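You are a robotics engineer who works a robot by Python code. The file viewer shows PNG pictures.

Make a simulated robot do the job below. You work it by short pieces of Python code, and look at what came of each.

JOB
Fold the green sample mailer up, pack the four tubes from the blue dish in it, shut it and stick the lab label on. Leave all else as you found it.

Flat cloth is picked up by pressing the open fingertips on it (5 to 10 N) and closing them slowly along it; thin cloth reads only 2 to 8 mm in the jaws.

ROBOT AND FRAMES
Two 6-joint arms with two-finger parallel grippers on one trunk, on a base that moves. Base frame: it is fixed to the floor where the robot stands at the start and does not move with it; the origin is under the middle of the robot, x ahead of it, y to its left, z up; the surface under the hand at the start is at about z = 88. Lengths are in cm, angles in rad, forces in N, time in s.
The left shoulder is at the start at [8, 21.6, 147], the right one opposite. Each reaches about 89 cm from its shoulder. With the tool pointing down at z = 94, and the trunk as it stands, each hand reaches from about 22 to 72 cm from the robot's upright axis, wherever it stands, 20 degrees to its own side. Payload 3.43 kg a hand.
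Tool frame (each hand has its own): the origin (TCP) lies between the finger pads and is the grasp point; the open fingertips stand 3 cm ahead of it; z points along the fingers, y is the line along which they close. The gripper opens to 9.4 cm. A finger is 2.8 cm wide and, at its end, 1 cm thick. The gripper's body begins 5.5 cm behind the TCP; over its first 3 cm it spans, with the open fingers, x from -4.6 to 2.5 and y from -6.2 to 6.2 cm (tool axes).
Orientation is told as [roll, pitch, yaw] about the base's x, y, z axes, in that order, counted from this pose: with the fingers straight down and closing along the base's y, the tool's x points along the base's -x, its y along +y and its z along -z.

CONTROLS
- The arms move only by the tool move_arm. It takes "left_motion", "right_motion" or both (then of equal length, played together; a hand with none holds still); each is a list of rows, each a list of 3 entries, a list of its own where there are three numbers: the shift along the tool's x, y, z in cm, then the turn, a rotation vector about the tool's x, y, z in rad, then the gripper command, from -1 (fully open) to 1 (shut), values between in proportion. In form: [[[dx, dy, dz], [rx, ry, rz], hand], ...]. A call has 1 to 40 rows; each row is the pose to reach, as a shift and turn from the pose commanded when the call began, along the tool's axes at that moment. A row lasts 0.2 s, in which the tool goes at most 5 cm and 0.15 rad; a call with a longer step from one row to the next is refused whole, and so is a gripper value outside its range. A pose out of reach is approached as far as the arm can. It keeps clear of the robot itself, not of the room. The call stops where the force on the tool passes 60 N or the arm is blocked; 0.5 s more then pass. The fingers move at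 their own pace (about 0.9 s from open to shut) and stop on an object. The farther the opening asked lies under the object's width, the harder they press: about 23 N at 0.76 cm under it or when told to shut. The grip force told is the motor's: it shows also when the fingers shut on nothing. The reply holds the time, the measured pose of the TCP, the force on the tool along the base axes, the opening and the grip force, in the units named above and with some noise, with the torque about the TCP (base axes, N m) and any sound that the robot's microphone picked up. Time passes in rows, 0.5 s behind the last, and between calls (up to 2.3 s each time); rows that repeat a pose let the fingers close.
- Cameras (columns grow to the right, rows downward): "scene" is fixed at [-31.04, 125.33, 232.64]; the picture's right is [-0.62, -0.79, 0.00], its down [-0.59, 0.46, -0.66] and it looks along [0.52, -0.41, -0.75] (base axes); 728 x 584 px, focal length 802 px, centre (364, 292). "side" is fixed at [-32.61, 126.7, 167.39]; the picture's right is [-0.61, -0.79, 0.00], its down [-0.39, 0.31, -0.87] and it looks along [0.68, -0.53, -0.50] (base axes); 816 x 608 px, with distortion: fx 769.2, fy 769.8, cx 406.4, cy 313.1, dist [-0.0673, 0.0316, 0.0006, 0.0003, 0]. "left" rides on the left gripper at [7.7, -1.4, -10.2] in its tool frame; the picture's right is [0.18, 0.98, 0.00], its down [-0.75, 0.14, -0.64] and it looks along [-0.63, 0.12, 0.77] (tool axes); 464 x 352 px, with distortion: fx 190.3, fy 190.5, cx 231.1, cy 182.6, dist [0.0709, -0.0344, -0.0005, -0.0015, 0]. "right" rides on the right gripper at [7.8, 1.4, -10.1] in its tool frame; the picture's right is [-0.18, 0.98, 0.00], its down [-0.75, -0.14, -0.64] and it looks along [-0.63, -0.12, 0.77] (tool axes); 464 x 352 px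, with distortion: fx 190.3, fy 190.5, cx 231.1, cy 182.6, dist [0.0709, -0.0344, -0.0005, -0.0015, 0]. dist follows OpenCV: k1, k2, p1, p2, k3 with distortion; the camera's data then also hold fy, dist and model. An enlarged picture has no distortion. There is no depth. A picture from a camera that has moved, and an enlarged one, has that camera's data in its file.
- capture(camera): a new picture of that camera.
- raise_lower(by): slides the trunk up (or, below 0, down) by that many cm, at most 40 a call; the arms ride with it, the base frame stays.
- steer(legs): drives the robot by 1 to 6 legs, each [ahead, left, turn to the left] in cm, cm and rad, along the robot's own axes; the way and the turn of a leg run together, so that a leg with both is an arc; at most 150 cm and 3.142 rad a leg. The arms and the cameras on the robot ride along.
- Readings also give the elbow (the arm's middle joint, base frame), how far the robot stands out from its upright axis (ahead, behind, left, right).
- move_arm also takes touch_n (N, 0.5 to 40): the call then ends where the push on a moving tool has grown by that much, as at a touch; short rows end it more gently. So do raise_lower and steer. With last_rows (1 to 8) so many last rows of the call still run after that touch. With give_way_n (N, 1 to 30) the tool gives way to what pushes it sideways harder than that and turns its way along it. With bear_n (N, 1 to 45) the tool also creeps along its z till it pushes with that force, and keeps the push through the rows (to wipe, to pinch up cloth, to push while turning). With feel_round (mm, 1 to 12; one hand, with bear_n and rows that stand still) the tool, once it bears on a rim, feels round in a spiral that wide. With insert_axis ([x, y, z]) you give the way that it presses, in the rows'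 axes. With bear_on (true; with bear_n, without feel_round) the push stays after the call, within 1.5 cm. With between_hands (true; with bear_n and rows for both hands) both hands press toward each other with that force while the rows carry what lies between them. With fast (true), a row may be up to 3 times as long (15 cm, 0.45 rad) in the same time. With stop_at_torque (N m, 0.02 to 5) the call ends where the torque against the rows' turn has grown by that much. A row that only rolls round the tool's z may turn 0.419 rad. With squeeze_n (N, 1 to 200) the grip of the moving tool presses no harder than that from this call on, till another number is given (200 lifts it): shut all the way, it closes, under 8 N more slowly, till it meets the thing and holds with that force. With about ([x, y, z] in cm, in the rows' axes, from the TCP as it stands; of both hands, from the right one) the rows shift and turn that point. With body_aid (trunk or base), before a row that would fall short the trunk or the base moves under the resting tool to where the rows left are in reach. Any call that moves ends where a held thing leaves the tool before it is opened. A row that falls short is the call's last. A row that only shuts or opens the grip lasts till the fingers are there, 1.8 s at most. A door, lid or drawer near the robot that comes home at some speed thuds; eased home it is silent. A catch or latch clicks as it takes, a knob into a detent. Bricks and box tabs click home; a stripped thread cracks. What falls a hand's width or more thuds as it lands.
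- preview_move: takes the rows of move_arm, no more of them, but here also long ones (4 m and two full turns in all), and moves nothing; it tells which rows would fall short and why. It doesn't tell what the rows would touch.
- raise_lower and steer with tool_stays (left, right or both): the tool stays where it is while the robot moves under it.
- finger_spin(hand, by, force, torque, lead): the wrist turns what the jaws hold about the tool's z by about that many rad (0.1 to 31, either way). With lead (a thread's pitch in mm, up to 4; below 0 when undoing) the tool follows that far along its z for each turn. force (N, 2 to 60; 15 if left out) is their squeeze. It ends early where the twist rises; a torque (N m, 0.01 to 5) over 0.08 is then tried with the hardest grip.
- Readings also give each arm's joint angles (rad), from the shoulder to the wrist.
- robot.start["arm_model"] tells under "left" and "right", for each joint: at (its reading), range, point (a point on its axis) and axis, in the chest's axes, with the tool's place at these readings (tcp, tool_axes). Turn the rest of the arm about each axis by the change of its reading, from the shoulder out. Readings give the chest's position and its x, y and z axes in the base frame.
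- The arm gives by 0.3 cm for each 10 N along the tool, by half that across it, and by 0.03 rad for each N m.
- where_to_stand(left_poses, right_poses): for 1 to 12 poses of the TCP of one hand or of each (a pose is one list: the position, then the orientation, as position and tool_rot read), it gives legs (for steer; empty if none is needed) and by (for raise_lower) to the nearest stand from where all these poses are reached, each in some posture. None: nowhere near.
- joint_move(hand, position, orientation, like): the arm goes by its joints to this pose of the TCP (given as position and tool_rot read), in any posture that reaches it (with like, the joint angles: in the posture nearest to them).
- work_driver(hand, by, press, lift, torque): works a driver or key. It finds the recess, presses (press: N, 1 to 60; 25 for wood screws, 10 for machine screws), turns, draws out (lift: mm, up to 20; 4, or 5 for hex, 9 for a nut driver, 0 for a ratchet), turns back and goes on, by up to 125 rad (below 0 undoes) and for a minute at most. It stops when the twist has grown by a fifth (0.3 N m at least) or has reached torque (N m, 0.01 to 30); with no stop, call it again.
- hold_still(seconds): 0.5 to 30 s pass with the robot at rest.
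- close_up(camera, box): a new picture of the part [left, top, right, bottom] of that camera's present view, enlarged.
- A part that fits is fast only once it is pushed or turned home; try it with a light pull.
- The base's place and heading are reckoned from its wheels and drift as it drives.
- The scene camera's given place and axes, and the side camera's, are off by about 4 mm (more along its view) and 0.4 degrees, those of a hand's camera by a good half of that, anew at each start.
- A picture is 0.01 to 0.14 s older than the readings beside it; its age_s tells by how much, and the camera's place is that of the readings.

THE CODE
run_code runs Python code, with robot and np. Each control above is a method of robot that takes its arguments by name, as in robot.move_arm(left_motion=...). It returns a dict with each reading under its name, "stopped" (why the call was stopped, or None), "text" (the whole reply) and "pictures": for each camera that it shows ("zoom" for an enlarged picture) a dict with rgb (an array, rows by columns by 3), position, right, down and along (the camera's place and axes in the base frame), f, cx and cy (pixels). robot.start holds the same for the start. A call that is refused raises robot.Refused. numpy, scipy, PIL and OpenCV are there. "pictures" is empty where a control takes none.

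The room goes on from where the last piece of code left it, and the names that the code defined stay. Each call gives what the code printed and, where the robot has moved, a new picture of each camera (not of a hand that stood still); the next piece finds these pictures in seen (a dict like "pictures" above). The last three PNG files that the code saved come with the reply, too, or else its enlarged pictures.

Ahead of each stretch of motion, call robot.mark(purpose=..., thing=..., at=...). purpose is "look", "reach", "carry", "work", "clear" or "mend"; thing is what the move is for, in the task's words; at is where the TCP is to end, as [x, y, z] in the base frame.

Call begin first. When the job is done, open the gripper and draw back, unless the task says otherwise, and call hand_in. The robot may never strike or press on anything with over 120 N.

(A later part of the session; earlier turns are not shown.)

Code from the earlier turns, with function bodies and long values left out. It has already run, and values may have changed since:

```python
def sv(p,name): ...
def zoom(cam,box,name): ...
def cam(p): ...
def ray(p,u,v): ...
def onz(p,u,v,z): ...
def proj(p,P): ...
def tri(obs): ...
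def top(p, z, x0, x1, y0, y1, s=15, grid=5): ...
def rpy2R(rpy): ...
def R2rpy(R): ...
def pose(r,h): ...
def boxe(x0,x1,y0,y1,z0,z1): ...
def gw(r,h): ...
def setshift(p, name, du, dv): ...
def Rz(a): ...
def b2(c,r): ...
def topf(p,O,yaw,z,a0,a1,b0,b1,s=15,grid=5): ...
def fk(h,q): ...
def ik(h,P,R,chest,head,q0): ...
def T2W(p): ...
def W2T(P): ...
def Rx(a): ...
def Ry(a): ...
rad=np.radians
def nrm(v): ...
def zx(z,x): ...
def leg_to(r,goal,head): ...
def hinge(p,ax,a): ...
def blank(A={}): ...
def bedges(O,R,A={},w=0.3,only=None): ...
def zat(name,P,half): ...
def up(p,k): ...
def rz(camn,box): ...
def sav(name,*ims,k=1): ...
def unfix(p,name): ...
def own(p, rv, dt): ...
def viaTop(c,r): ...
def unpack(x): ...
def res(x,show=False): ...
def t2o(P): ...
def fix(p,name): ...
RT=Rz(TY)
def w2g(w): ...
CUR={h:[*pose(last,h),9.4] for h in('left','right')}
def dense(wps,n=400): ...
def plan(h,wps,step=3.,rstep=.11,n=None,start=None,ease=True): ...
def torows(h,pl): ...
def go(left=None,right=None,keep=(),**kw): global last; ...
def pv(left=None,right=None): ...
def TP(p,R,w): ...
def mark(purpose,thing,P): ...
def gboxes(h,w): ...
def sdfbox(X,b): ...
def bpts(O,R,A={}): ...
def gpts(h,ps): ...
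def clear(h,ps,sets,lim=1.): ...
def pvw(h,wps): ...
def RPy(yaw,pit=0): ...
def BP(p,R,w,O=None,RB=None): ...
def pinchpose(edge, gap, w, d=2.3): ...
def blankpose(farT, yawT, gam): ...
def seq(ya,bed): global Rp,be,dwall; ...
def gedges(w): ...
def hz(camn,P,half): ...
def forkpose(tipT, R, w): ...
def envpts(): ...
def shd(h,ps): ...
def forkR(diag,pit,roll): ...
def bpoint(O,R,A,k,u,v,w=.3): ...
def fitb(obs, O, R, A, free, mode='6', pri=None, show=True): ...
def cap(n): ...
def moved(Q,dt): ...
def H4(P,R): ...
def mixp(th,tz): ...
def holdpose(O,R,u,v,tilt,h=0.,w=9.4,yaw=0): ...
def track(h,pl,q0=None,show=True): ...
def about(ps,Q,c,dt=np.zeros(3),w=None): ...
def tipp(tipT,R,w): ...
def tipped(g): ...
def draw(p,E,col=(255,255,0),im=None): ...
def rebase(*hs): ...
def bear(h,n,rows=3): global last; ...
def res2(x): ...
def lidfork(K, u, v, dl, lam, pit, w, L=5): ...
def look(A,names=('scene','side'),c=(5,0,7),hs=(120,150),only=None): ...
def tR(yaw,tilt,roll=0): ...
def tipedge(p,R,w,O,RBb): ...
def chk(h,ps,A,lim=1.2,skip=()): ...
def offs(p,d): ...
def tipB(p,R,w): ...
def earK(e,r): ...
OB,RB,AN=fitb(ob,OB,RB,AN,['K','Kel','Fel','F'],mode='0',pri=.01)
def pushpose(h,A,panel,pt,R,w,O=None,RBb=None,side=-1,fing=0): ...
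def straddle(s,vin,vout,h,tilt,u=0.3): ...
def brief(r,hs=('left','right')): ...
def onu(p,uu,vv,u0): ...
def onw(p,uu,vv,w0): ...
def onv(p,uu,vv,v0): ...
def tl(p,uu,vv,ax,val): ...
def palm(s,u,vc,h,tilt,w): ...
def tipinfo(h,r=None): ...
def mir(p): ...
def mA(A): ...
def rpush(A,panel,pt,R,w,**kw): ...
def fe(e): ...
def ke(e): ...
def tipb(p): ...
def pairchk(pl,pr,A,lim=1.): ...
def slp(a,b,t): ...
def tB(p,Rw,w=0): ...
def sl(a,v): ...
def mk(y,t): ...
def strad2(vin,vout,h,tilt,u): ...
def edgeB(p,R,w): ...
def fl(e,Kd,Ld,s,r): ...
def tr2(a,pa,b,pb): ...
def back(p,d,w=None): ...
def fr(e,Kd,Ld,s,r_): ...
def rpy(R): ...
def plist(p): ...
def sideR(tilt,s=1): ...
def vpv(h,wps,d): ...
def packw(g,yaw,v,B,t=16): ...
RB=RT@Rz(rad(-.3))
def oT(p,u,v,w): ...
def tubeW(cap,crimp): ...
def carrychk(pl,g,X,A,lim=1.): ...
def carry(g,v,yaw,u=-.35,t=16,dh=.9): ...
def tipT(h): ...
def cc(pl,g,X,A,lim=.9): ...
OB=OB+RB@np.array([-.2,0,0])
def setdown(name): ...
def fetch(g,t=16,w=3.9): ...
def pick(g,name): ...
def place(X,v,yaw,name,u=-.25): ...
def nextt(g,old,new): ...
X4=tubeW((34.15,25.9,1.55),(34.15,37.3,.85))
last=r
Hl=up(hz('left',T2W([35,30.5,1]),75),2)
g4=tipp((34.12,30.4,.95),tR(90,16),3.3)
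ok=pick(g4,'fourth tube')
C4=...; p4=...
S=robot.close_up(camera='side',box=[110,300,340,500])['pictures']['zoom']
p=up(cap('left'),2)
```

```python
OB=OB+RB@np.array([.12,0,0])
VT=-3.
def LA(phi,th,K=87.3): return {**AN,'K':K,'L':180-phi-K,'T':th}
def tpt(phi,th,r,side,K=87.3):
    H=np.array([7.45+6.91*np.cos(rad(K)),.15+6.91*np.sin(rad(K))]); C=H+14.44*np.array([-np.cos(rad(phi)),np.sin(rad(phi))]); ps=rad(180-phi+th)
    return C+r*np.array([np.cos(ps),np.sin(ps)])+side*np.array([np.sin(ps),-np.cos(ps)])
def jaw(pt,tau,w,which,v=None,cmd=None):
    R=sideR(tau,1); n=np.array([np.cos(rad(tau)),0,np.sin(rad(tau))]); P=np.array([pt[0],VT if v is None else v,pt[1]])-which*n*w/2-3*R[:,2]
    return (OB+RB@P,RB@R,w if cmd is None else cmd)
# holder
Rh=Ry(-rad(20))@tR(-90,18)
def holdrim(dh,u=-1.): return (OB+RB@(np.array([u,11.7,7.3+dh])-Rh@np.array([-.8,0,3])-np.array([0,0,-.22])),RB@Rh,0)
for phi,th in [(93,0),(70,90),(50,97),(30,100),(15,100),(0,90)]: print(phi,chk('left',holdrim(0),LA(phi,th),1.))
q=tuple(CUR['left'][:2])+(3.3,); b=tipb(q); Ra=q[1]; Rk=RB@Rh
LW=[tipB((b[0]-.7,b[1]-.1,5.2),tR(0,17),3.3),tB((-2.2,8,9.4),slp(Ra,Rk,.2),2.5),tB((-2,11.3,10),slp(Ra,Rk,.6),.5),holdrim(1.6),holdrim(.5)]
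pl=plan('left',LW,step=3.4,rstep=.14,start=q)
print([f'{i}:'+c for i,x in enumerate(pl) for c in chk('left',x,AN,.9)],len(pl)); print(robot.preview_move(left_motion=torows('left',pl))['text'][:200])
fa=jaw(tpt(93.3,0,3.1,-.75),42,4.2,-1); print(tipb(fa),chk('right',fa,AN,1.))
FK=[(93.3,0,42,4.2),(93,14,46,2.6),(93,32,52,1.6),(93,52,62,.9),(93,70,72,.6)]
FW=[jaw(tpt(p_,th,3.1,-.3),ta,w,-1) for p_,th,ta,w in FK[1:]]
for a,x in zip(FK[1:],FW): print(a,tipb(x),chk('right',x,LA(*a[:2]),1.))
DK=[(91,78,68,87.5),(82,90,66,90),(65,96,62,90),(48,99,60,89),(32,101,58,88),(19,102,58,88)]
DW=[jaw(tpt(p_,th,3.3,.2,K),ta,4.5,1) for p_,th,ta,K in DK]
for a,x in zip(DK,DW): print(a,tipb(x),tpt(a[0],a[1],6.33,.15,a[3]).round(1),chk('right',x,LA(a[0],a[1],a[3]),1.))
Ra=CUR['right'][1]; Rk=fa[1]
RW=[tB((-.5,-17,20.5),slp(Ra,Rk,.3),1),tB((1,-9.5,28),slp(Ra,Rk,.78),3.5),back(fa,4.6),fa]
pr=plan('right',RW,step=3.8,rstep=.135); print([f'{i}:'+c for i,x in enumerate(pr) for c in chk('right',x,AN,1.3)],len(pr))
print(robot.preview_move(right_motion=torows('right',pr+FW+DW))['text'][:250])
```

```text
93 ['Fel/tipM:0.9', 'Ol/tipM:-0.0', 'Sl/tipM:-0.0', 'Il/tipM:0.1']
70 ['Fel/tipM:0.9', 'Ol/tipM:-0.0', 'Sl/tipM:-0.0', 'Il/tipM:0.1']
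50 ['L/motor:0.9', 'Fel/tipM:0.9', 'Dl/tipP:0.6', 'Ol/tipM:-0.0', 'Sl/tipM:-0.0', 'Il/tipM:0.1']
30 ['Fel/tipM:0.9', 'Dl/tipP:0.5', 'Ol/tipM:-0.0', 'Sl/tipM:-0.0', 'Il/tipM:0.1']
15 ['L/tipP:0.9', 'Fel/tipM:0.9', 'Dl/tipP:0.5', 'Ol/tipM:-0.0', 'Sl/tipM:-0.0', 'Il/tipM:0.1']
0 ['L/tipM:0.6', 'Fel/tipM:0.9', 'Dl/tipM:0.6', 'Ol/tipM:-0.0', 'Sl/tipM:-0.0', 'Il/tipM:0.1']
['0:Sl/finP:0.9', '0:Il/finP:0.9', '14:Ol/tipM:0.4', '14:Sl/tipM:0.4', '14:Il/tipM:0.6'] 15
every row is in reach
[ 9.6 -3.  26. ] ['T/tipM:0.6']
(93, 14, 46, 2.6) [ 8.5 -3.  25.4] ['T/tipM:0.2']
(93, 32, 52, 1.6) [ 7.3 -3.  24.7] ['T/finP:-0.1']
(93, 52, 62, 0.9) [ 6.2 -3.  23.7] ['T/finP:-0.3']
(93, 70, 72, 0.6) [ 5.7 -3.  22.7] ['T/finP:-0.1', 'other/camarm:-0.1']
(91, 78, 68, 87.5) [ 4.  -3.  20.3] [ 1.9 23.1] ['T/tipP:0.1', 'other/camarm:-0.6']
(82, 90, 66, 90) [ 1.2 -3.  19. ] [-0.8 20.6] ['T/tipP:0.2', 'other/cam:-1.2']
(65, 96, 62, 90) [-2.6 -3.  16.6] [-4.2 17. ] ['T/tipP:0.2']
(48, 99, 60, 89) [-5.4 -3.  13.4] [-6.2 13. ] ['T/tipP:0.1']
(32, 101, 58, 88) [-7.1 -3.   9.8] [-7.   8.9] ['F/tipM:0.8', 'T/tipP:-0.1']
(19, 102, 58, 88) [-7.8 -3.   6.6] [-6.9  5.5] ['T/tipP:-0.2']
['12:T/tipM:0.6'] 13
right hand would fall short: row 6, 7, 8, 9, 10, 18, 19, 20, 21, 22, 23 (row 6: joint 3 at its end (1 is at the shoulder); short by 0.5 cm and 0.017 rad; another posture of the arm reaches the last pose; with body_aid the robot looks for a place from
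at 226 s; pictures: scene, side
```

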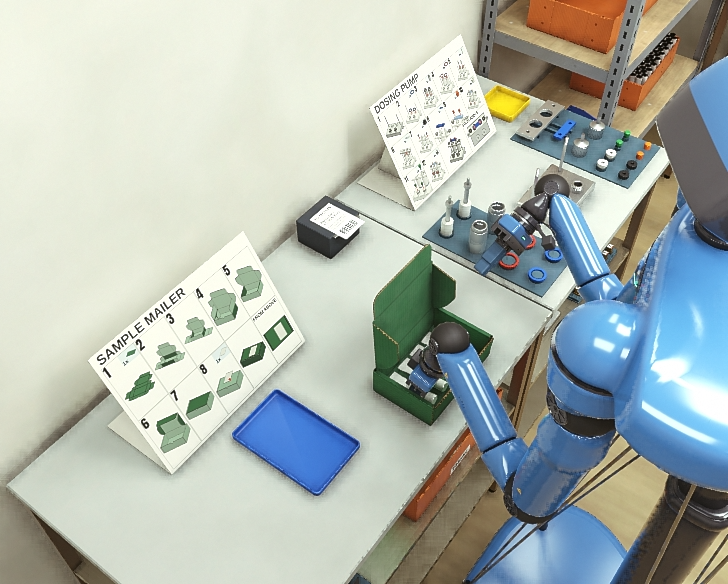

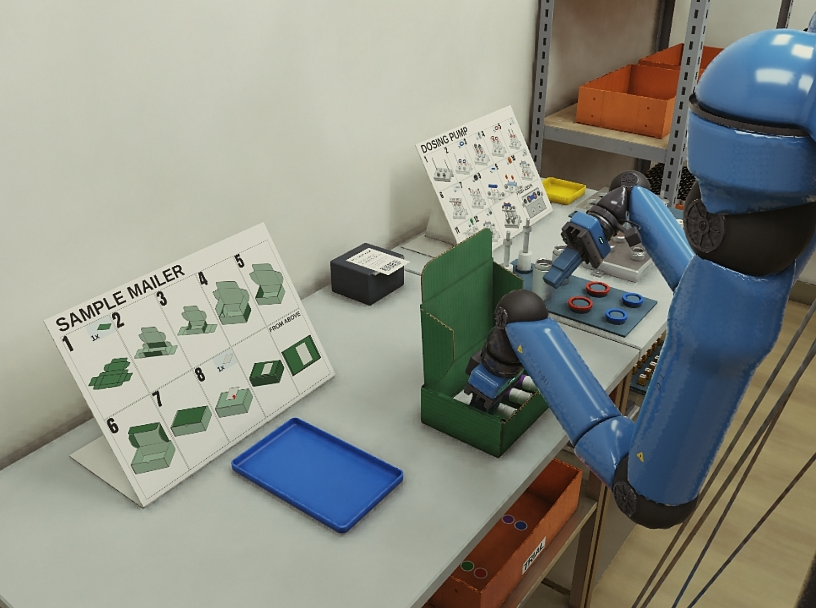

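```python
def build(VT_,sg):
    global VT
    VT=VT_
    def jw(pt,tau,w,which):
        p=jaw(pt,tau,w,which); return (p[0],p[1] if sg>0 else p[1]@Rz(np.pi),p[2])
    fa=jw(tpt(93.3,0,3.1,-.75),42,4.2,-1)
    FW=[jw(tpt(p_,th,3.1,-.3),ta,w,-1) for p_,th,ta,w in FK[1:]]
    DW=[jw(tpt(p_,th,3.3,.2,K),ta,4.5,1) for p_,th,ta,K in DK]
    Ra=q[1]; Rk=fa[1]
    LW=[tipB((b[0]-.7,b[1]-.3,5.2),tR(0,18),3.3),tB((-2,5,12),slp(Ra,Rk,.15),3.4),tB((0,2.5+VT*.4,22),slp(Ra,Rk,.6),3.8),tB((3.5,VT,28.8),slp(Ra,Rk,.93),4.2),back(fa,3.9),fa]
    return fa,FW,DW,plan('left',LW,step=3.9,rstep=.14,start=q)
for VT_,sg in [(0,1),(0,-1),(-3,1),(2,1)]:
    fa,FW,DW,pl=build(VT_,sg)
    print(VT_,sg,len(pl),[f'{i}:'+c for i,x in enumerate(pl) for c in chk('left',x,AN,.9)],robot.preview_move(left_motion=torows('left',pl+FW+DW))['text'][:200])
hr=mir(holdrim(.5)); print(robot.preview_move(right_motion=torows('right',plan('right',[mir(holdrim(2.2)),hr])))['text'][:200])
```

```text
0 1 16 ['0:Sl/finP:0.8', '0:Il/finP:0.8', '15:T/tipM:0.6'] left hand would fall short: row 5, 6, 7, 8, 9, 10, 11, 12, 13, 24, 25, 26 (row 5: joint 5 at its end (1 is at the shoulder); short by 2.4 cm and 0.14 rad; no clear posture reaches the last pose from h
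0 -1 16 ['0:Sl/finP:0.8', '0:Il/finP:0.8', '15:T/tipP:0.6'] left hand would fall short: row 10, 11, 12, 13, 24, 25, 26 (row 10: joint 5 at its end (1 is at the shoulder); short by 2.2 cm and 0.14 rad; no clear posture reaches the last pose from here; it does w
-3 1 16 ['0:Sl/finP:0.8', '0:Il/finP:0.8', '15:T/tipM:0.6'] left hand would fall short: row 5, 6, 7, 8, 9, 10, 11, 12, 13, 23, 24, 25, 26 (row 5: joint 5 at its end (1 is at the shoulder); short by 2.5 cm and 0.14 rad; no clear posture reaches the last pose fr
2 1 16 ['0:Sl/finP:0.8', '0:Il/finP:0.8', '15:T/tipM:0.6'] left hand would fall short: row 5, 6, 7, 8, 9, 10, 11, 12, 13, 25, 26 (row 5: joint 5 at its end (1 is at the shoulder); short by 2.4 cm and 0.14 rad; no clear posture reaches the last pose from here;
right hand would fall short: row 3, 4, 5, 6, 7, 8, 9, 10, 11, 12, 13, 14, 15, 16 (row 3: joint 5 at its end (1 is at the shoulder); short by 0.3 cm and 0.052 rad; another posture of the arm reaches th
at 226 s; pictures: scene, side
```

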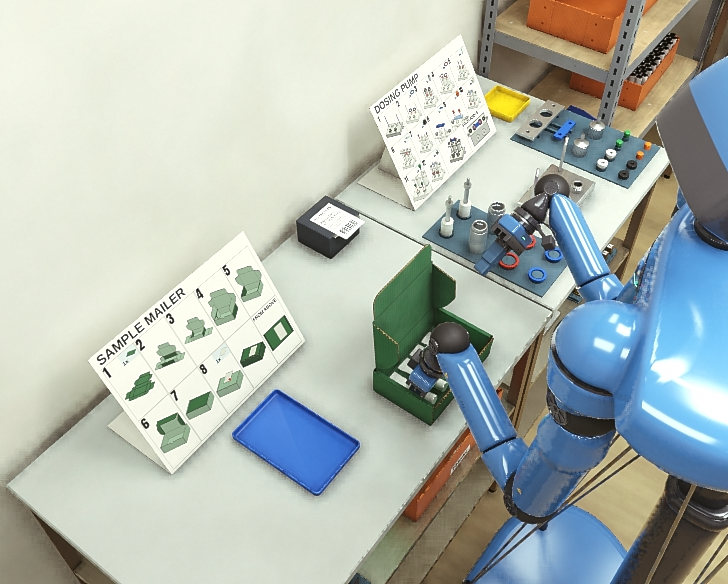

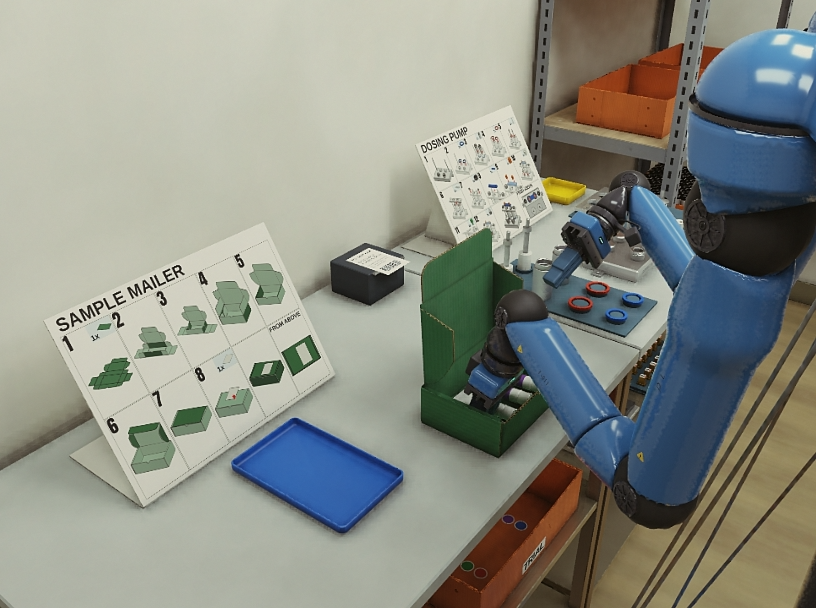

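```python
UP=np.array([0,0,10.])
def sh(p,d): return (p[0]+d,p[1],p[2])
def buildR(VT_,sg,t_end=58):
    global VT
    VT=VT_
    def jw(pt,tau,w,which):
        p=jaw(pt,tau,w,which); return (p[0],p[1] if sg>0 else p[1]@Rz(np.pi),p[2])
    fa=jw(tpt(93.3,0,3.1,-.75),42,4.2,-1)
    FW=[jw(tpt(p_,th,3.1,-.3),ta,w,-1) for p_,th,ta,w in FK[1:]]
    DK2=[(a[0],a[1],68+(t_end-68)*k,a[3]) for a,k in zip(DK,(0,.25,.6,.85,1,1))]
    DW=[jw(tpt(p_,th,3.3,.2,K),ta,4.5,1) for p_,th,ta,K in DK2]
    s=sh(tuple(CUR['right']),UP); Ra=s[1]; Rk=fa[1]
    RW=[tB((2.5,-14,28),slp(Ra,Rk,.45),2),tB((4.8,VT-2.5,29.8),slp(Ra,Rk,.88),4.2),back(fa,3.9),fa]
    return fa,FW,DW,plan('right',RW,step=3.9,rstep=.14,start=s)
hq=holdrim(0)
for VT_,sg,te in [(-3,1,58),(-3,1,50),(-1,1,52),(0,-1,52),(2,-1,52)]:
    fa,FW,DW,pr=buildR(VT_,sg,te)
    S={'other':gpts('left',hq)}
    print(VT_,sg,te,len(pr),[f'{i}:'+c for i,x in enumerate(pr) for c in chk('right',x,AN,1.2,skip=('other',))],[c for x in pr+FW+DW for c in clear('right',x,S,2.5)],vpv('right',pr+FW+DW,(0,0,10)))
s=sh(q,UP); Ra=s[1]; Rk=RB@Rh
pl=plan('left',[tB((-1.5,10.5,10.8),slp(Ra,Rk,.55),.8),holdrim(1.6),holdrim(.5)],step=3.4,rstep=.14,start=s)
print([f'{i}:'+c for i,x in enumerate([sh(q,UP*k) for k in(.3,.6,1)]+pl) for c in chk('left',x,AN,.9,skip=('other',))],len(pl),vpv('left',pl,(0,0,10)))
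```

```text
-3 1 58 12 ['11:T/tipM:0.6'] [] right hand would fall short: row 14, 15, 16, 17, 18, 19, 20, 21, 22 (row 14: the arm would meet the other arm; short by 1.2 cm and 0.07 rad; another p
-3 1 50 12 ['11:T/tipM:0.6'] [] right hand would fall short: row 14, 15, 16, 17, 18, 19, 20, 21, 22 (row 14: the arm would meet the other arm; short by 1.2 cm and 0.07 rad; another p
-1 1 52 12 ['11:T/tipM:0.6'] [] right hand would fall short: row 14, 15, 16, 17, 18, 19, 20, 21, 22 (row 14: the arm would meet the other arm; short by 1.3 cm and 0.087 rad; another 
0 -1 52 20 ['19:T/tipP:0.6'] [] right hand would fall short: row 2, 3, 4, 5, 6, 7, 8, 9, 10, 11, 12, 13, 22, 23, 24, 25, 26, 27, 28, 29, 30 (row 2: joint 5 at its end (1 is at the sh
2 -1 52 20 ['19:T/tipP:0.6'] [] right hand would fall short: row 2, 3, 4, 5, 6, 7, 8, 9, 10, 11, 12, 13, 18, 19, 20, 21, 22, 23, 24, 25, 26, 27, 28, 29, 30 (row 2: joint 5 at its end
['0:Sl/finP:0.7', '0:Il/finP:0.7', '16:Ol/tipM:0.4', '16:Sl/tipM:0.4', '16:Il/tipM:0.6'] 14 every row is in reach
at 226 s; pictures: scene, side
```

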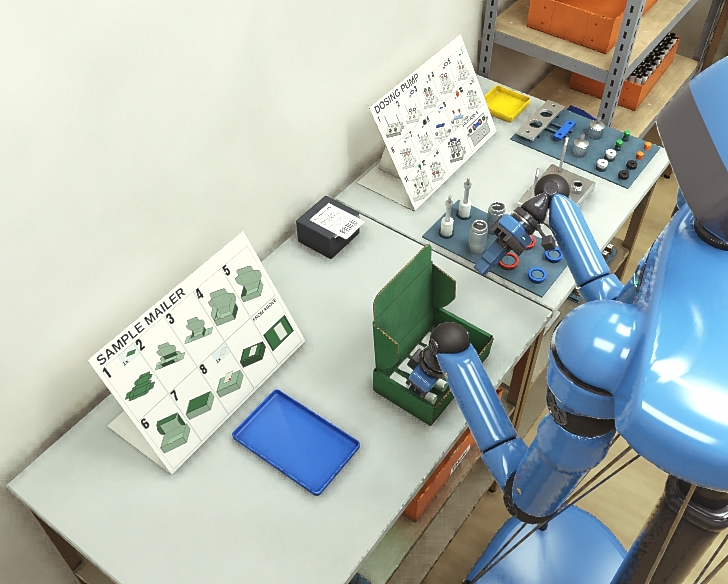

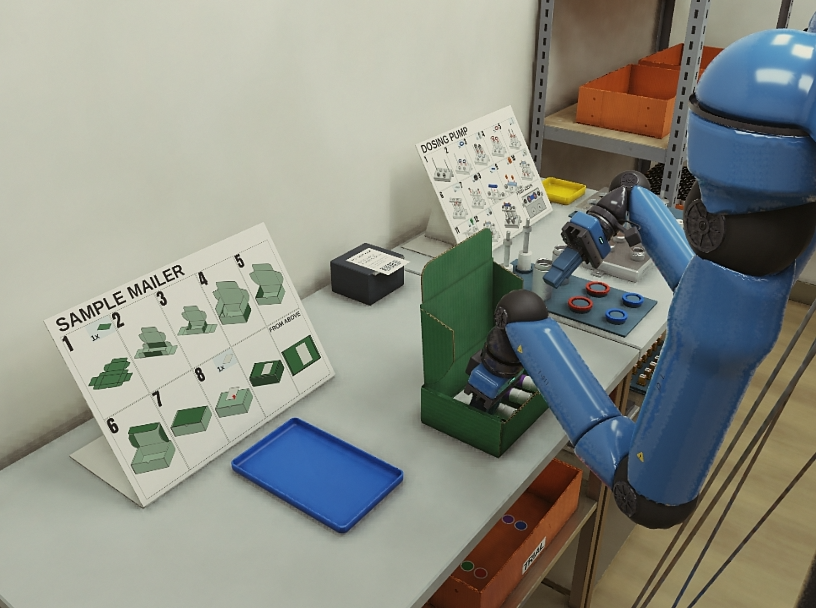

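```python
def vpv2(L,R,d):
    dd=RT@np.array(d,float); N=max(len(L),len(R)); L=L+[L[-1]]*(N-len(L)); R=R+[R[-1]]*(N-len(R))
    return robot.preview_move(left_motion=torows('left',[sh(p,-dd) for p in L]),right_motion=torows('right',[sh(p,-dd) for p in R]))['text'][:260]
for VT_,te in [(-3,58),(-3,50),(-5,52),(-1,52)]:
    fa,FW,DW,pr=buildR(VT_,1,te); print(VT_,te,vpv2(pl,pr+FW+DW,(0,0,10)))
```

```text
-3 58 every row is in reach
-3 50 every row is in reach
-5 52 every row is in reach
-1 52 every row is in reach
at 226 s; pictures: scene, side
```

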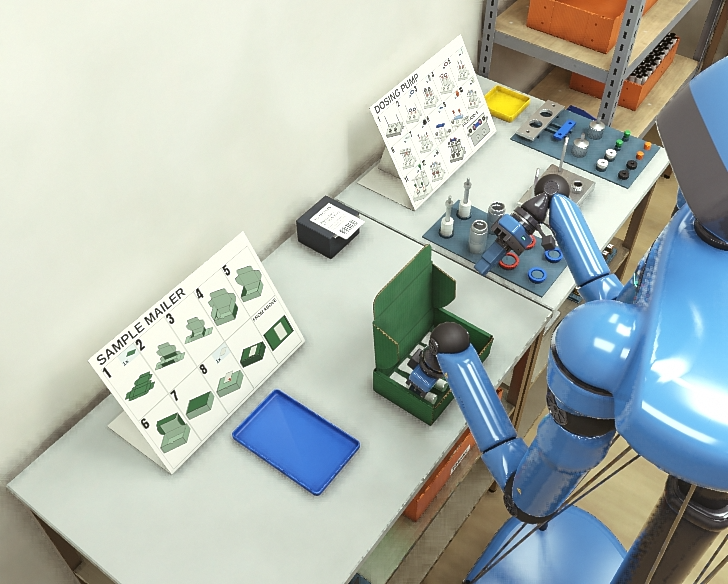

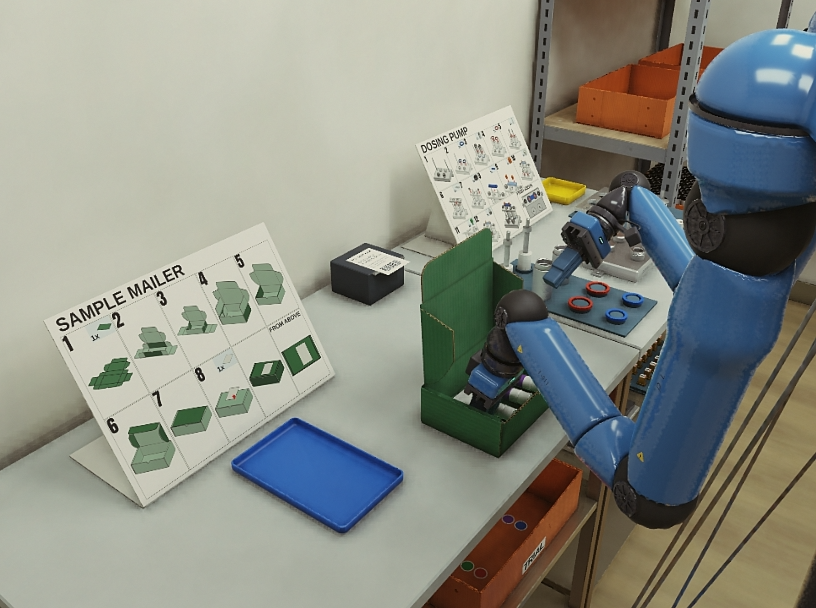

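```python
print(last['trunk travel left (down, up)'])
mark('clear','fourth tube',q[0]+UP); r=go(left=[q],squeeze_n=200)
if r['left_width']>3.1:
    r=robot.raise_lower(by=10.); last=r; brief(r); rebase('left','right'); chest=np.array(r['chest position'])
    Ra=CUR['left'][1]; Rk=RB@Rh
    pl=plan('left',[tB((-1.5,10.5,10.8),slp(Ra,Rk,.55),.8),holdrim(1.7),holdrim(.7)],step=3.4,rstep=.14)
    UP0=UP; UP=np.zeros(3); fa,FW,DW,_=buildR(-1,1,54); UP=UP0
    Ra=CUR['right'][1]; Rk=fa[1]
    pr=plan('right',[tB((2.5,-13,28),slp(Ra,Rk,.45),2),tB((4.8,VT-2.5,30),slp(Ra,Rk,.9),4.2),back(fa,4.2)],n=len(pl))
    t=robot.preview_move(left_motion=torows('left',pl),right_motion=torows('right',pr))['text']; print(t,[c for x in pr for c in chk('right',x,AN,1.2)])
    if t.startswith('every'):
        mark('reach',"lid's tuck flap of the mailer (other hand to the rim)",fa[0]); r=go(left=pl,right=pr); rebase('left','right')
V=look(AN,c=(3,0,14),hs=(110,140))
p=up(cap('right'),2); sav('a.png',draw(p,bedges(OB,RB,AN,w=.15),(255,0,0)))
```

```text
[-73.6, 10.4]
left err 0.07 0.002
stopped: None
left T [11.76  6.97  3.9 ] z [ 0.27 -0.   -0.96] F [0.8 0.8 0.7] M [-0.02 -0.02 -0.01] w 3.27 g 0.1 q [-0.49, 0.009, 0.0, 1.908, -0.129, -1.669, 0.466]
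right T [ 13.76 -21.52  16.61] z [ 0.25  0.78 -0.57] F [ 0.  -0.6  0.2] M [ 0.01 -0.02  0.  ] w 0.0 g 15.4 q [0.49, 0.134, 0.0, 1.913, 1.077, -1.986, 0.311]
  > left_mean force: [0.15, 0.13, 0.12]
  > right_mean force: [0.01, 0.05, -0.08]
stopped: None
left T [11.82  6.92 13.87] z [ 0.27 -0.   -0.96] F [0.  0.  0.4] M [0.01 0.03 0.02] w 3.27 g 0.0 q [-0.492, 0.009, 0.0, 1.909, -0.129, -1.67, 0.468]
right T [ 13.78 -21.54  26.55] z [ 0.25  0.78 -0.57] F [ 0.9  0.  -0.1] M [0.02 0.   0.03] w 0.0 g 16.3 q [0.49, 0.136, 0.0, 1.913, 1.077, -1.986, 0.312]
every row is in reach ['other/cam:1.2', 'other/cam:0.6', 'other/flange:0.7']
left err 0.22 0.004
right err 0.33 0.003
stopped: None
left T [10.93 13.45 10.53] z [ 0.32 -0.31 -0.89] F [0.6 0.8 0.5] M [ 0.04 -0.01  0.02] w 0.0 g 16.3 q [-0.131, -0.171, 0.0, 1.944, 0.272, -1.395, -1.484]
right T [17.46 -0.85 31.53] z [ 0.67 -0.   -0.74] F [-0.9 -0.2  1.1] M [-0.01  0.   -0.02] w 4.24 g 0.0 q [-0.579, 0.145, 0.0, 2.206, -0.377, -1.693, 1.967]
at 233 s; pictures: scene, right, left, side, b.png, c.png, a.png
```

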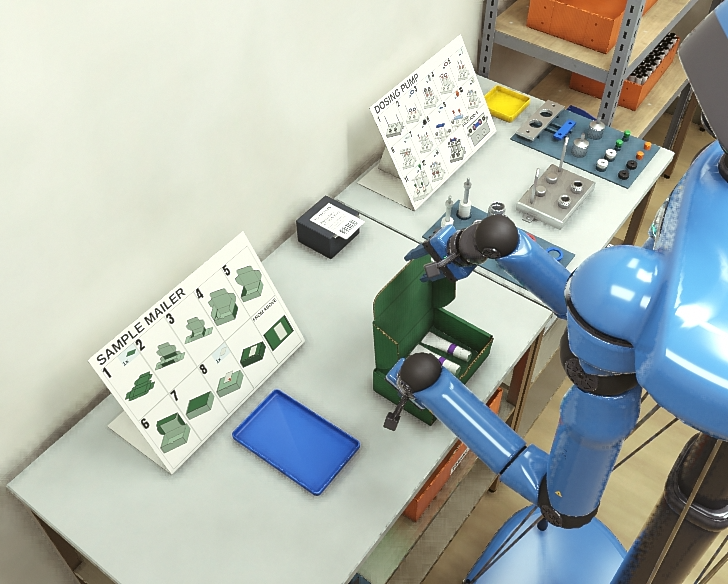

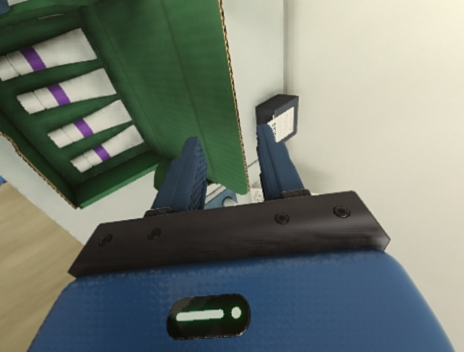

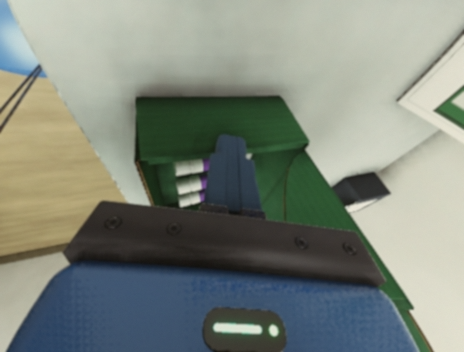

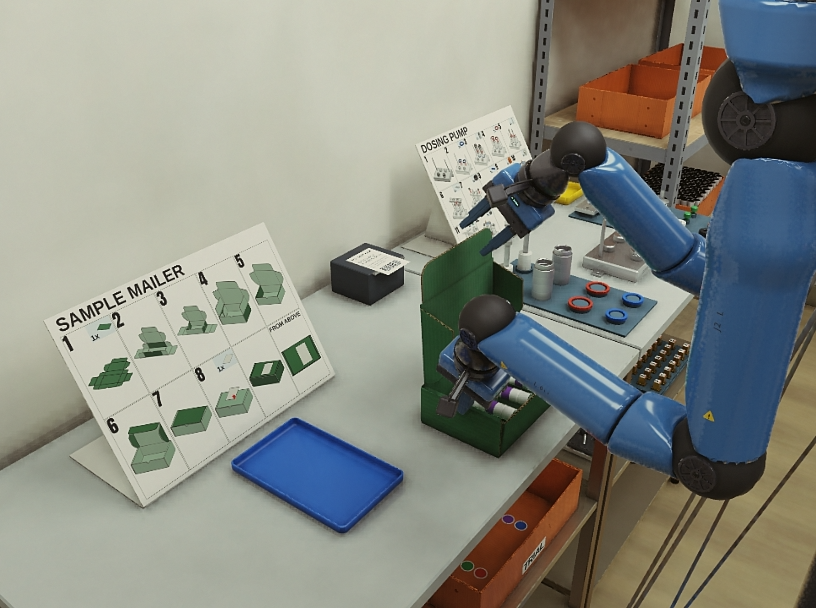

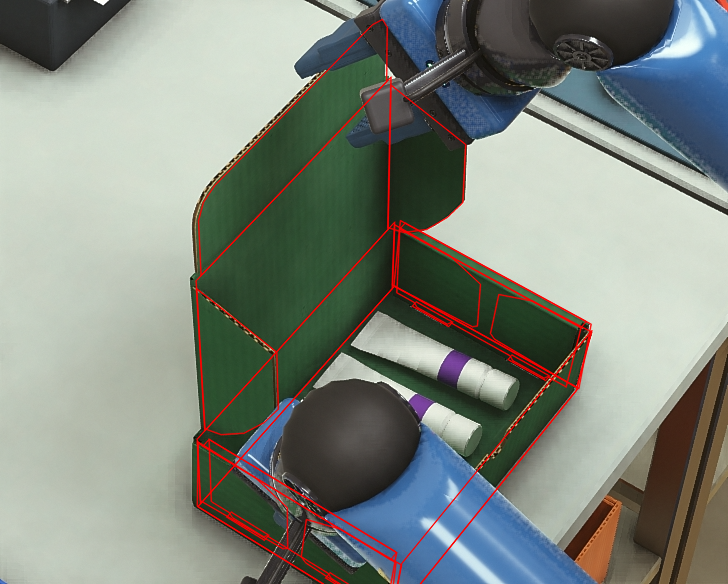

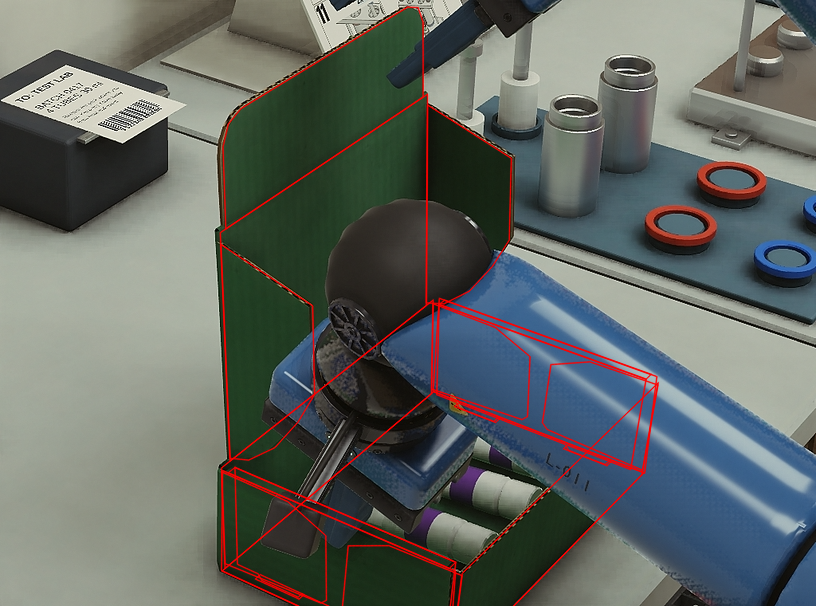

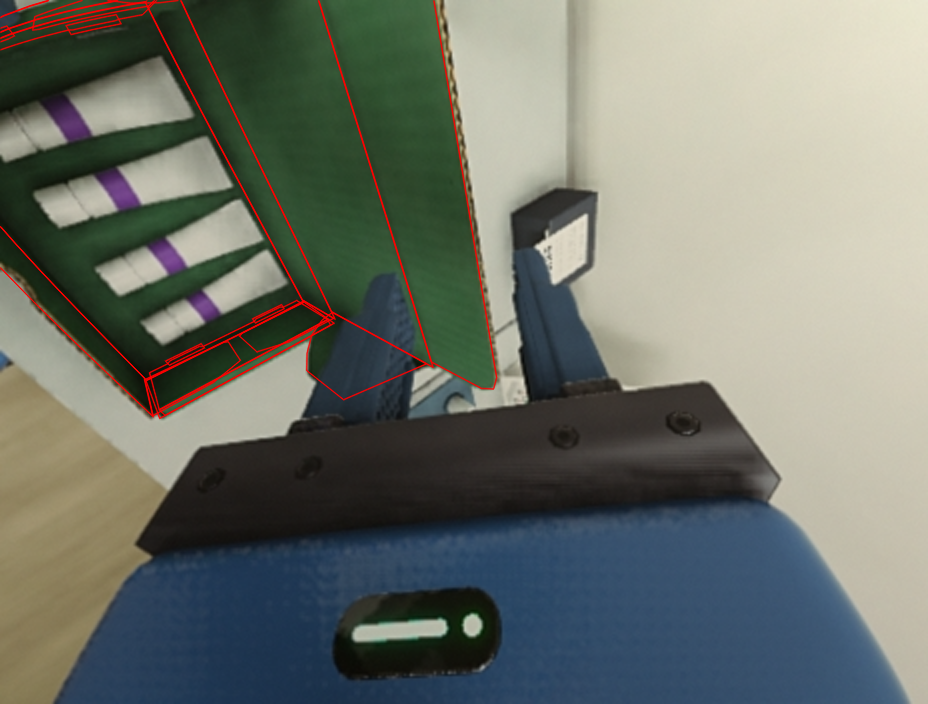

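```python
OB=OB+RB@np.array([.1,.03,0])
UP0=UP; UP=np.zeros(3); fa,FW,DW,_=buildR(-1,1,54); UP=UP0
def ptB(h,x): P,R=pose(last,h); return (RB.T@(P+R@np.array(x,float)-OB)).round(2)
print('inboard tip edge',ptB('left',[-1.4,-.6,3]),ptB('left',[-1.4,.6,3]))
hp=offs(holdrim(-1.2),(0,-.1,0))
mark('work',"lid's tuck flap of the mailer (other hand holds the rim)",fa[0])
r=go(left=plan('left',[hp],n=4),right=plan('right',[fa],n=4),keep=('left',)); rebase('right')
print('inboard tip edge',ptB('left',[-1.4,-.6,3]),ptB('left',[-1.4,.6,3]),'lower pad tip',ptB('right',[0,-2.1,3]),ptB('right',[0,2.1,3]))
V=look(AN,c=(3,0,14),hs=(110,140))
p=up(cap('right'),2); sav('a.png',draw(p,bedges(OB,RB,AN,w=.15),(255,0,0)))
```

```text
inboard tip edge [-1.9  11.14  8.06] [-0.77 11.14  8.46]
left err 0.89 0.017
right err 0.48 0.004
stopped: None
left T [11.21 13.36  9.66] z [ 0.33 -0.33 -0.89] F [-7.7  0.9 21.6] M [-0.34  0.18 -0.15] w 0.0 g 16.9 q [-0.124, -0.164, 0.0, 1.908, 0.29, -1.363, -1.501]
right T [20.3  -1.36 28.36] z [ 0.67 -0.   -0.74] F [ 1.2 -0.2 -0.2] M [-0.01  0.03  0.01] w 4.24 g 0.0 q [-0.518, 0.154, 0.0, 2.066, -0.33, -1.555, 1.974]
inboard tip edge [-1.61 11.02  7.22] [-0.49 11.02  7.63] lower pad tip [ 7.74 -1.34 24.73] [10.86 -1.35 27.54]
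at 235 s; pictures: scene, right, left, side, b.png, c.png, a.png
```

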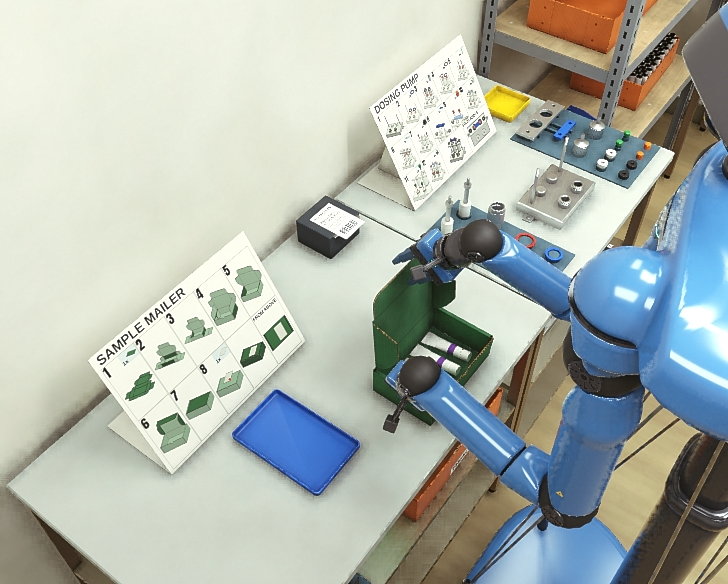

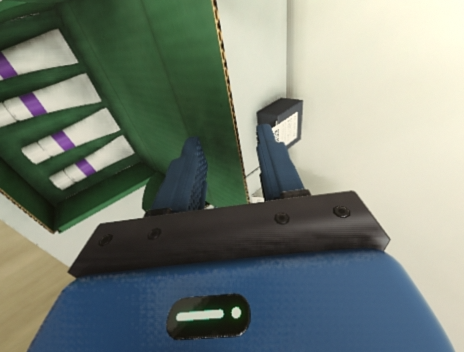

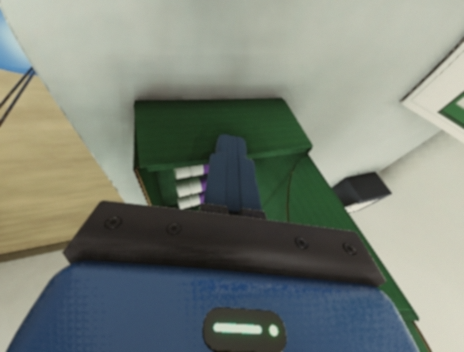

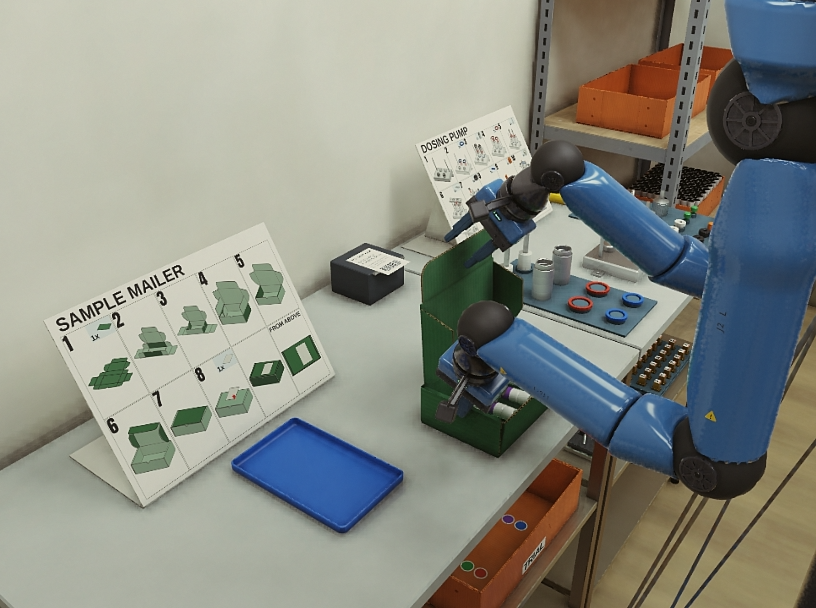

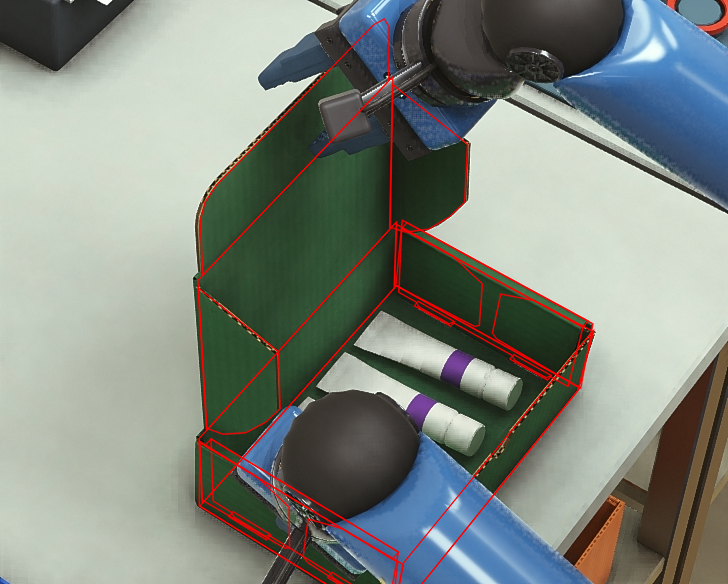

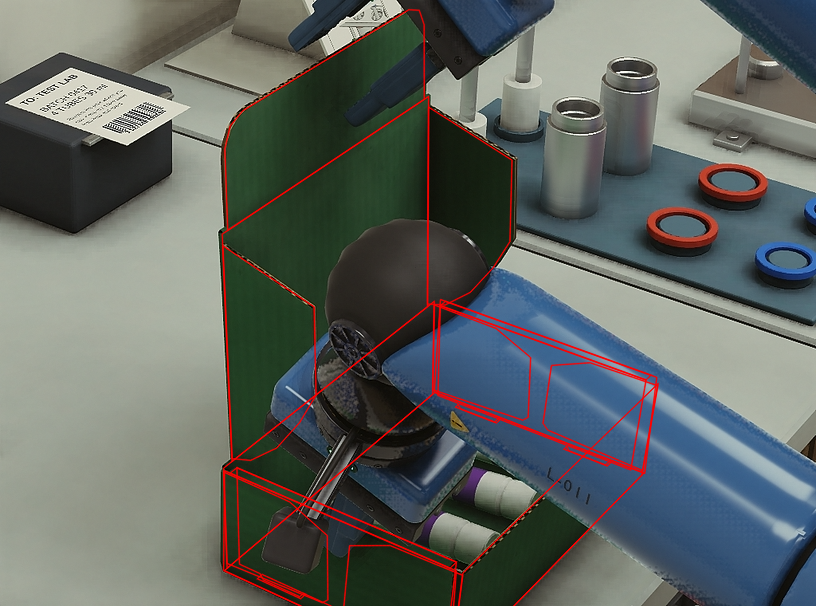

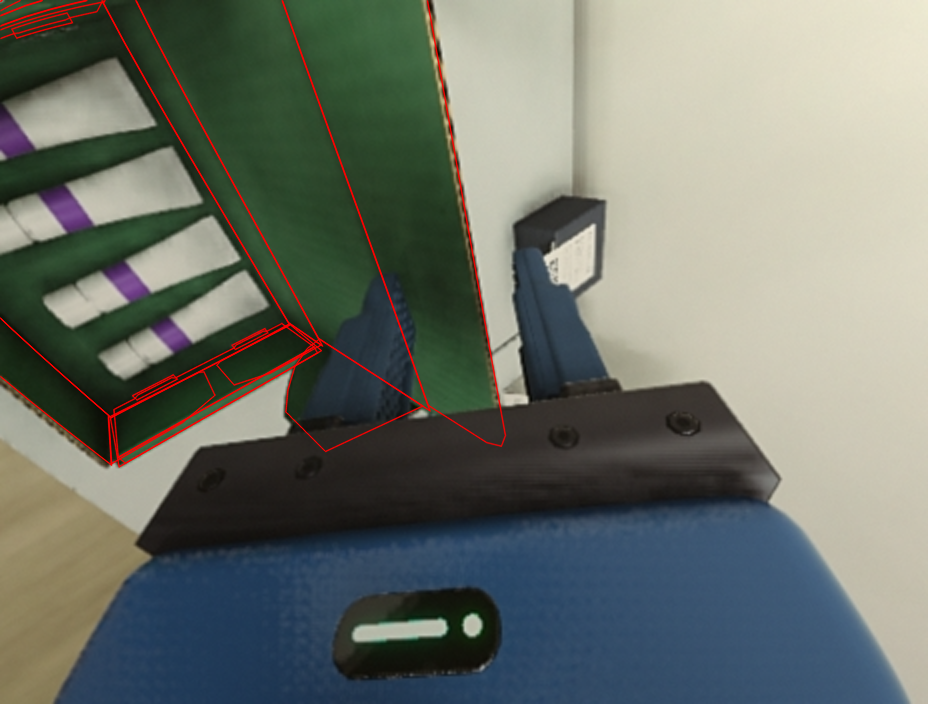

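```python
pr=plan('right',FW,n=8)
ws=[p[2] for p in pr]; ws=ws[1:]+[ws[-1]]; pr=[(p[0],p[1],max(.3,w-.3)) for p,w in zip(pr,ws)]; print(np.round([p[2] for p in pr],1))
hp2=offs(tuple(CUR['left']),(-.22,0,-.1))
mark('work',"lid's tuck flap of the mailer",FW[-1][0])
r=go(left=[hp2],right=pr,keep=('left','right'))
A=LA(93,70); V=look(A,c=(3,0,14),hs=(110,140))
p=up(cap('right'),2); sav('a.png',draw(p,bedges(OB,RB,A,w=.15),(255,0,0)))
```

```text
[1.8 1.2 0.9 0.6 0.4 0.3 0.3 0.3]
left err 1.26 0.02
right err 1.17 0.112
stopped: stopped in row 8 (right hand): the held thing left the tool; the commanded pose is now the measured one
left T [11.23 13.38  9.9 ] z [ 0.33 -0.33 -0.88] F [-1.1  0.7  4.3] M [-0.09  0.05 -0.03] w 0.0 g 16.4 q [-0.126, -0.173, 0.0, 1.92, 0.286, -1.356, -1.496]
right T [16.65 -1.04 24.43] z [ 0.91 -0.01 -0.41] F [-0.6 -0.3  2.8] M [ 0.05  0.01 -0.05] w 0.46 g 2.1 q [-0.681, -0.147, 0.0, 2.053, -0.745, -1.011, 2.347]
  > stopped in row 8 (right hand): the held thing left the tool; the commanded pose is now the measured one
at 236 s; pictures: scene, right, side, b.png, c.png, a.png
```

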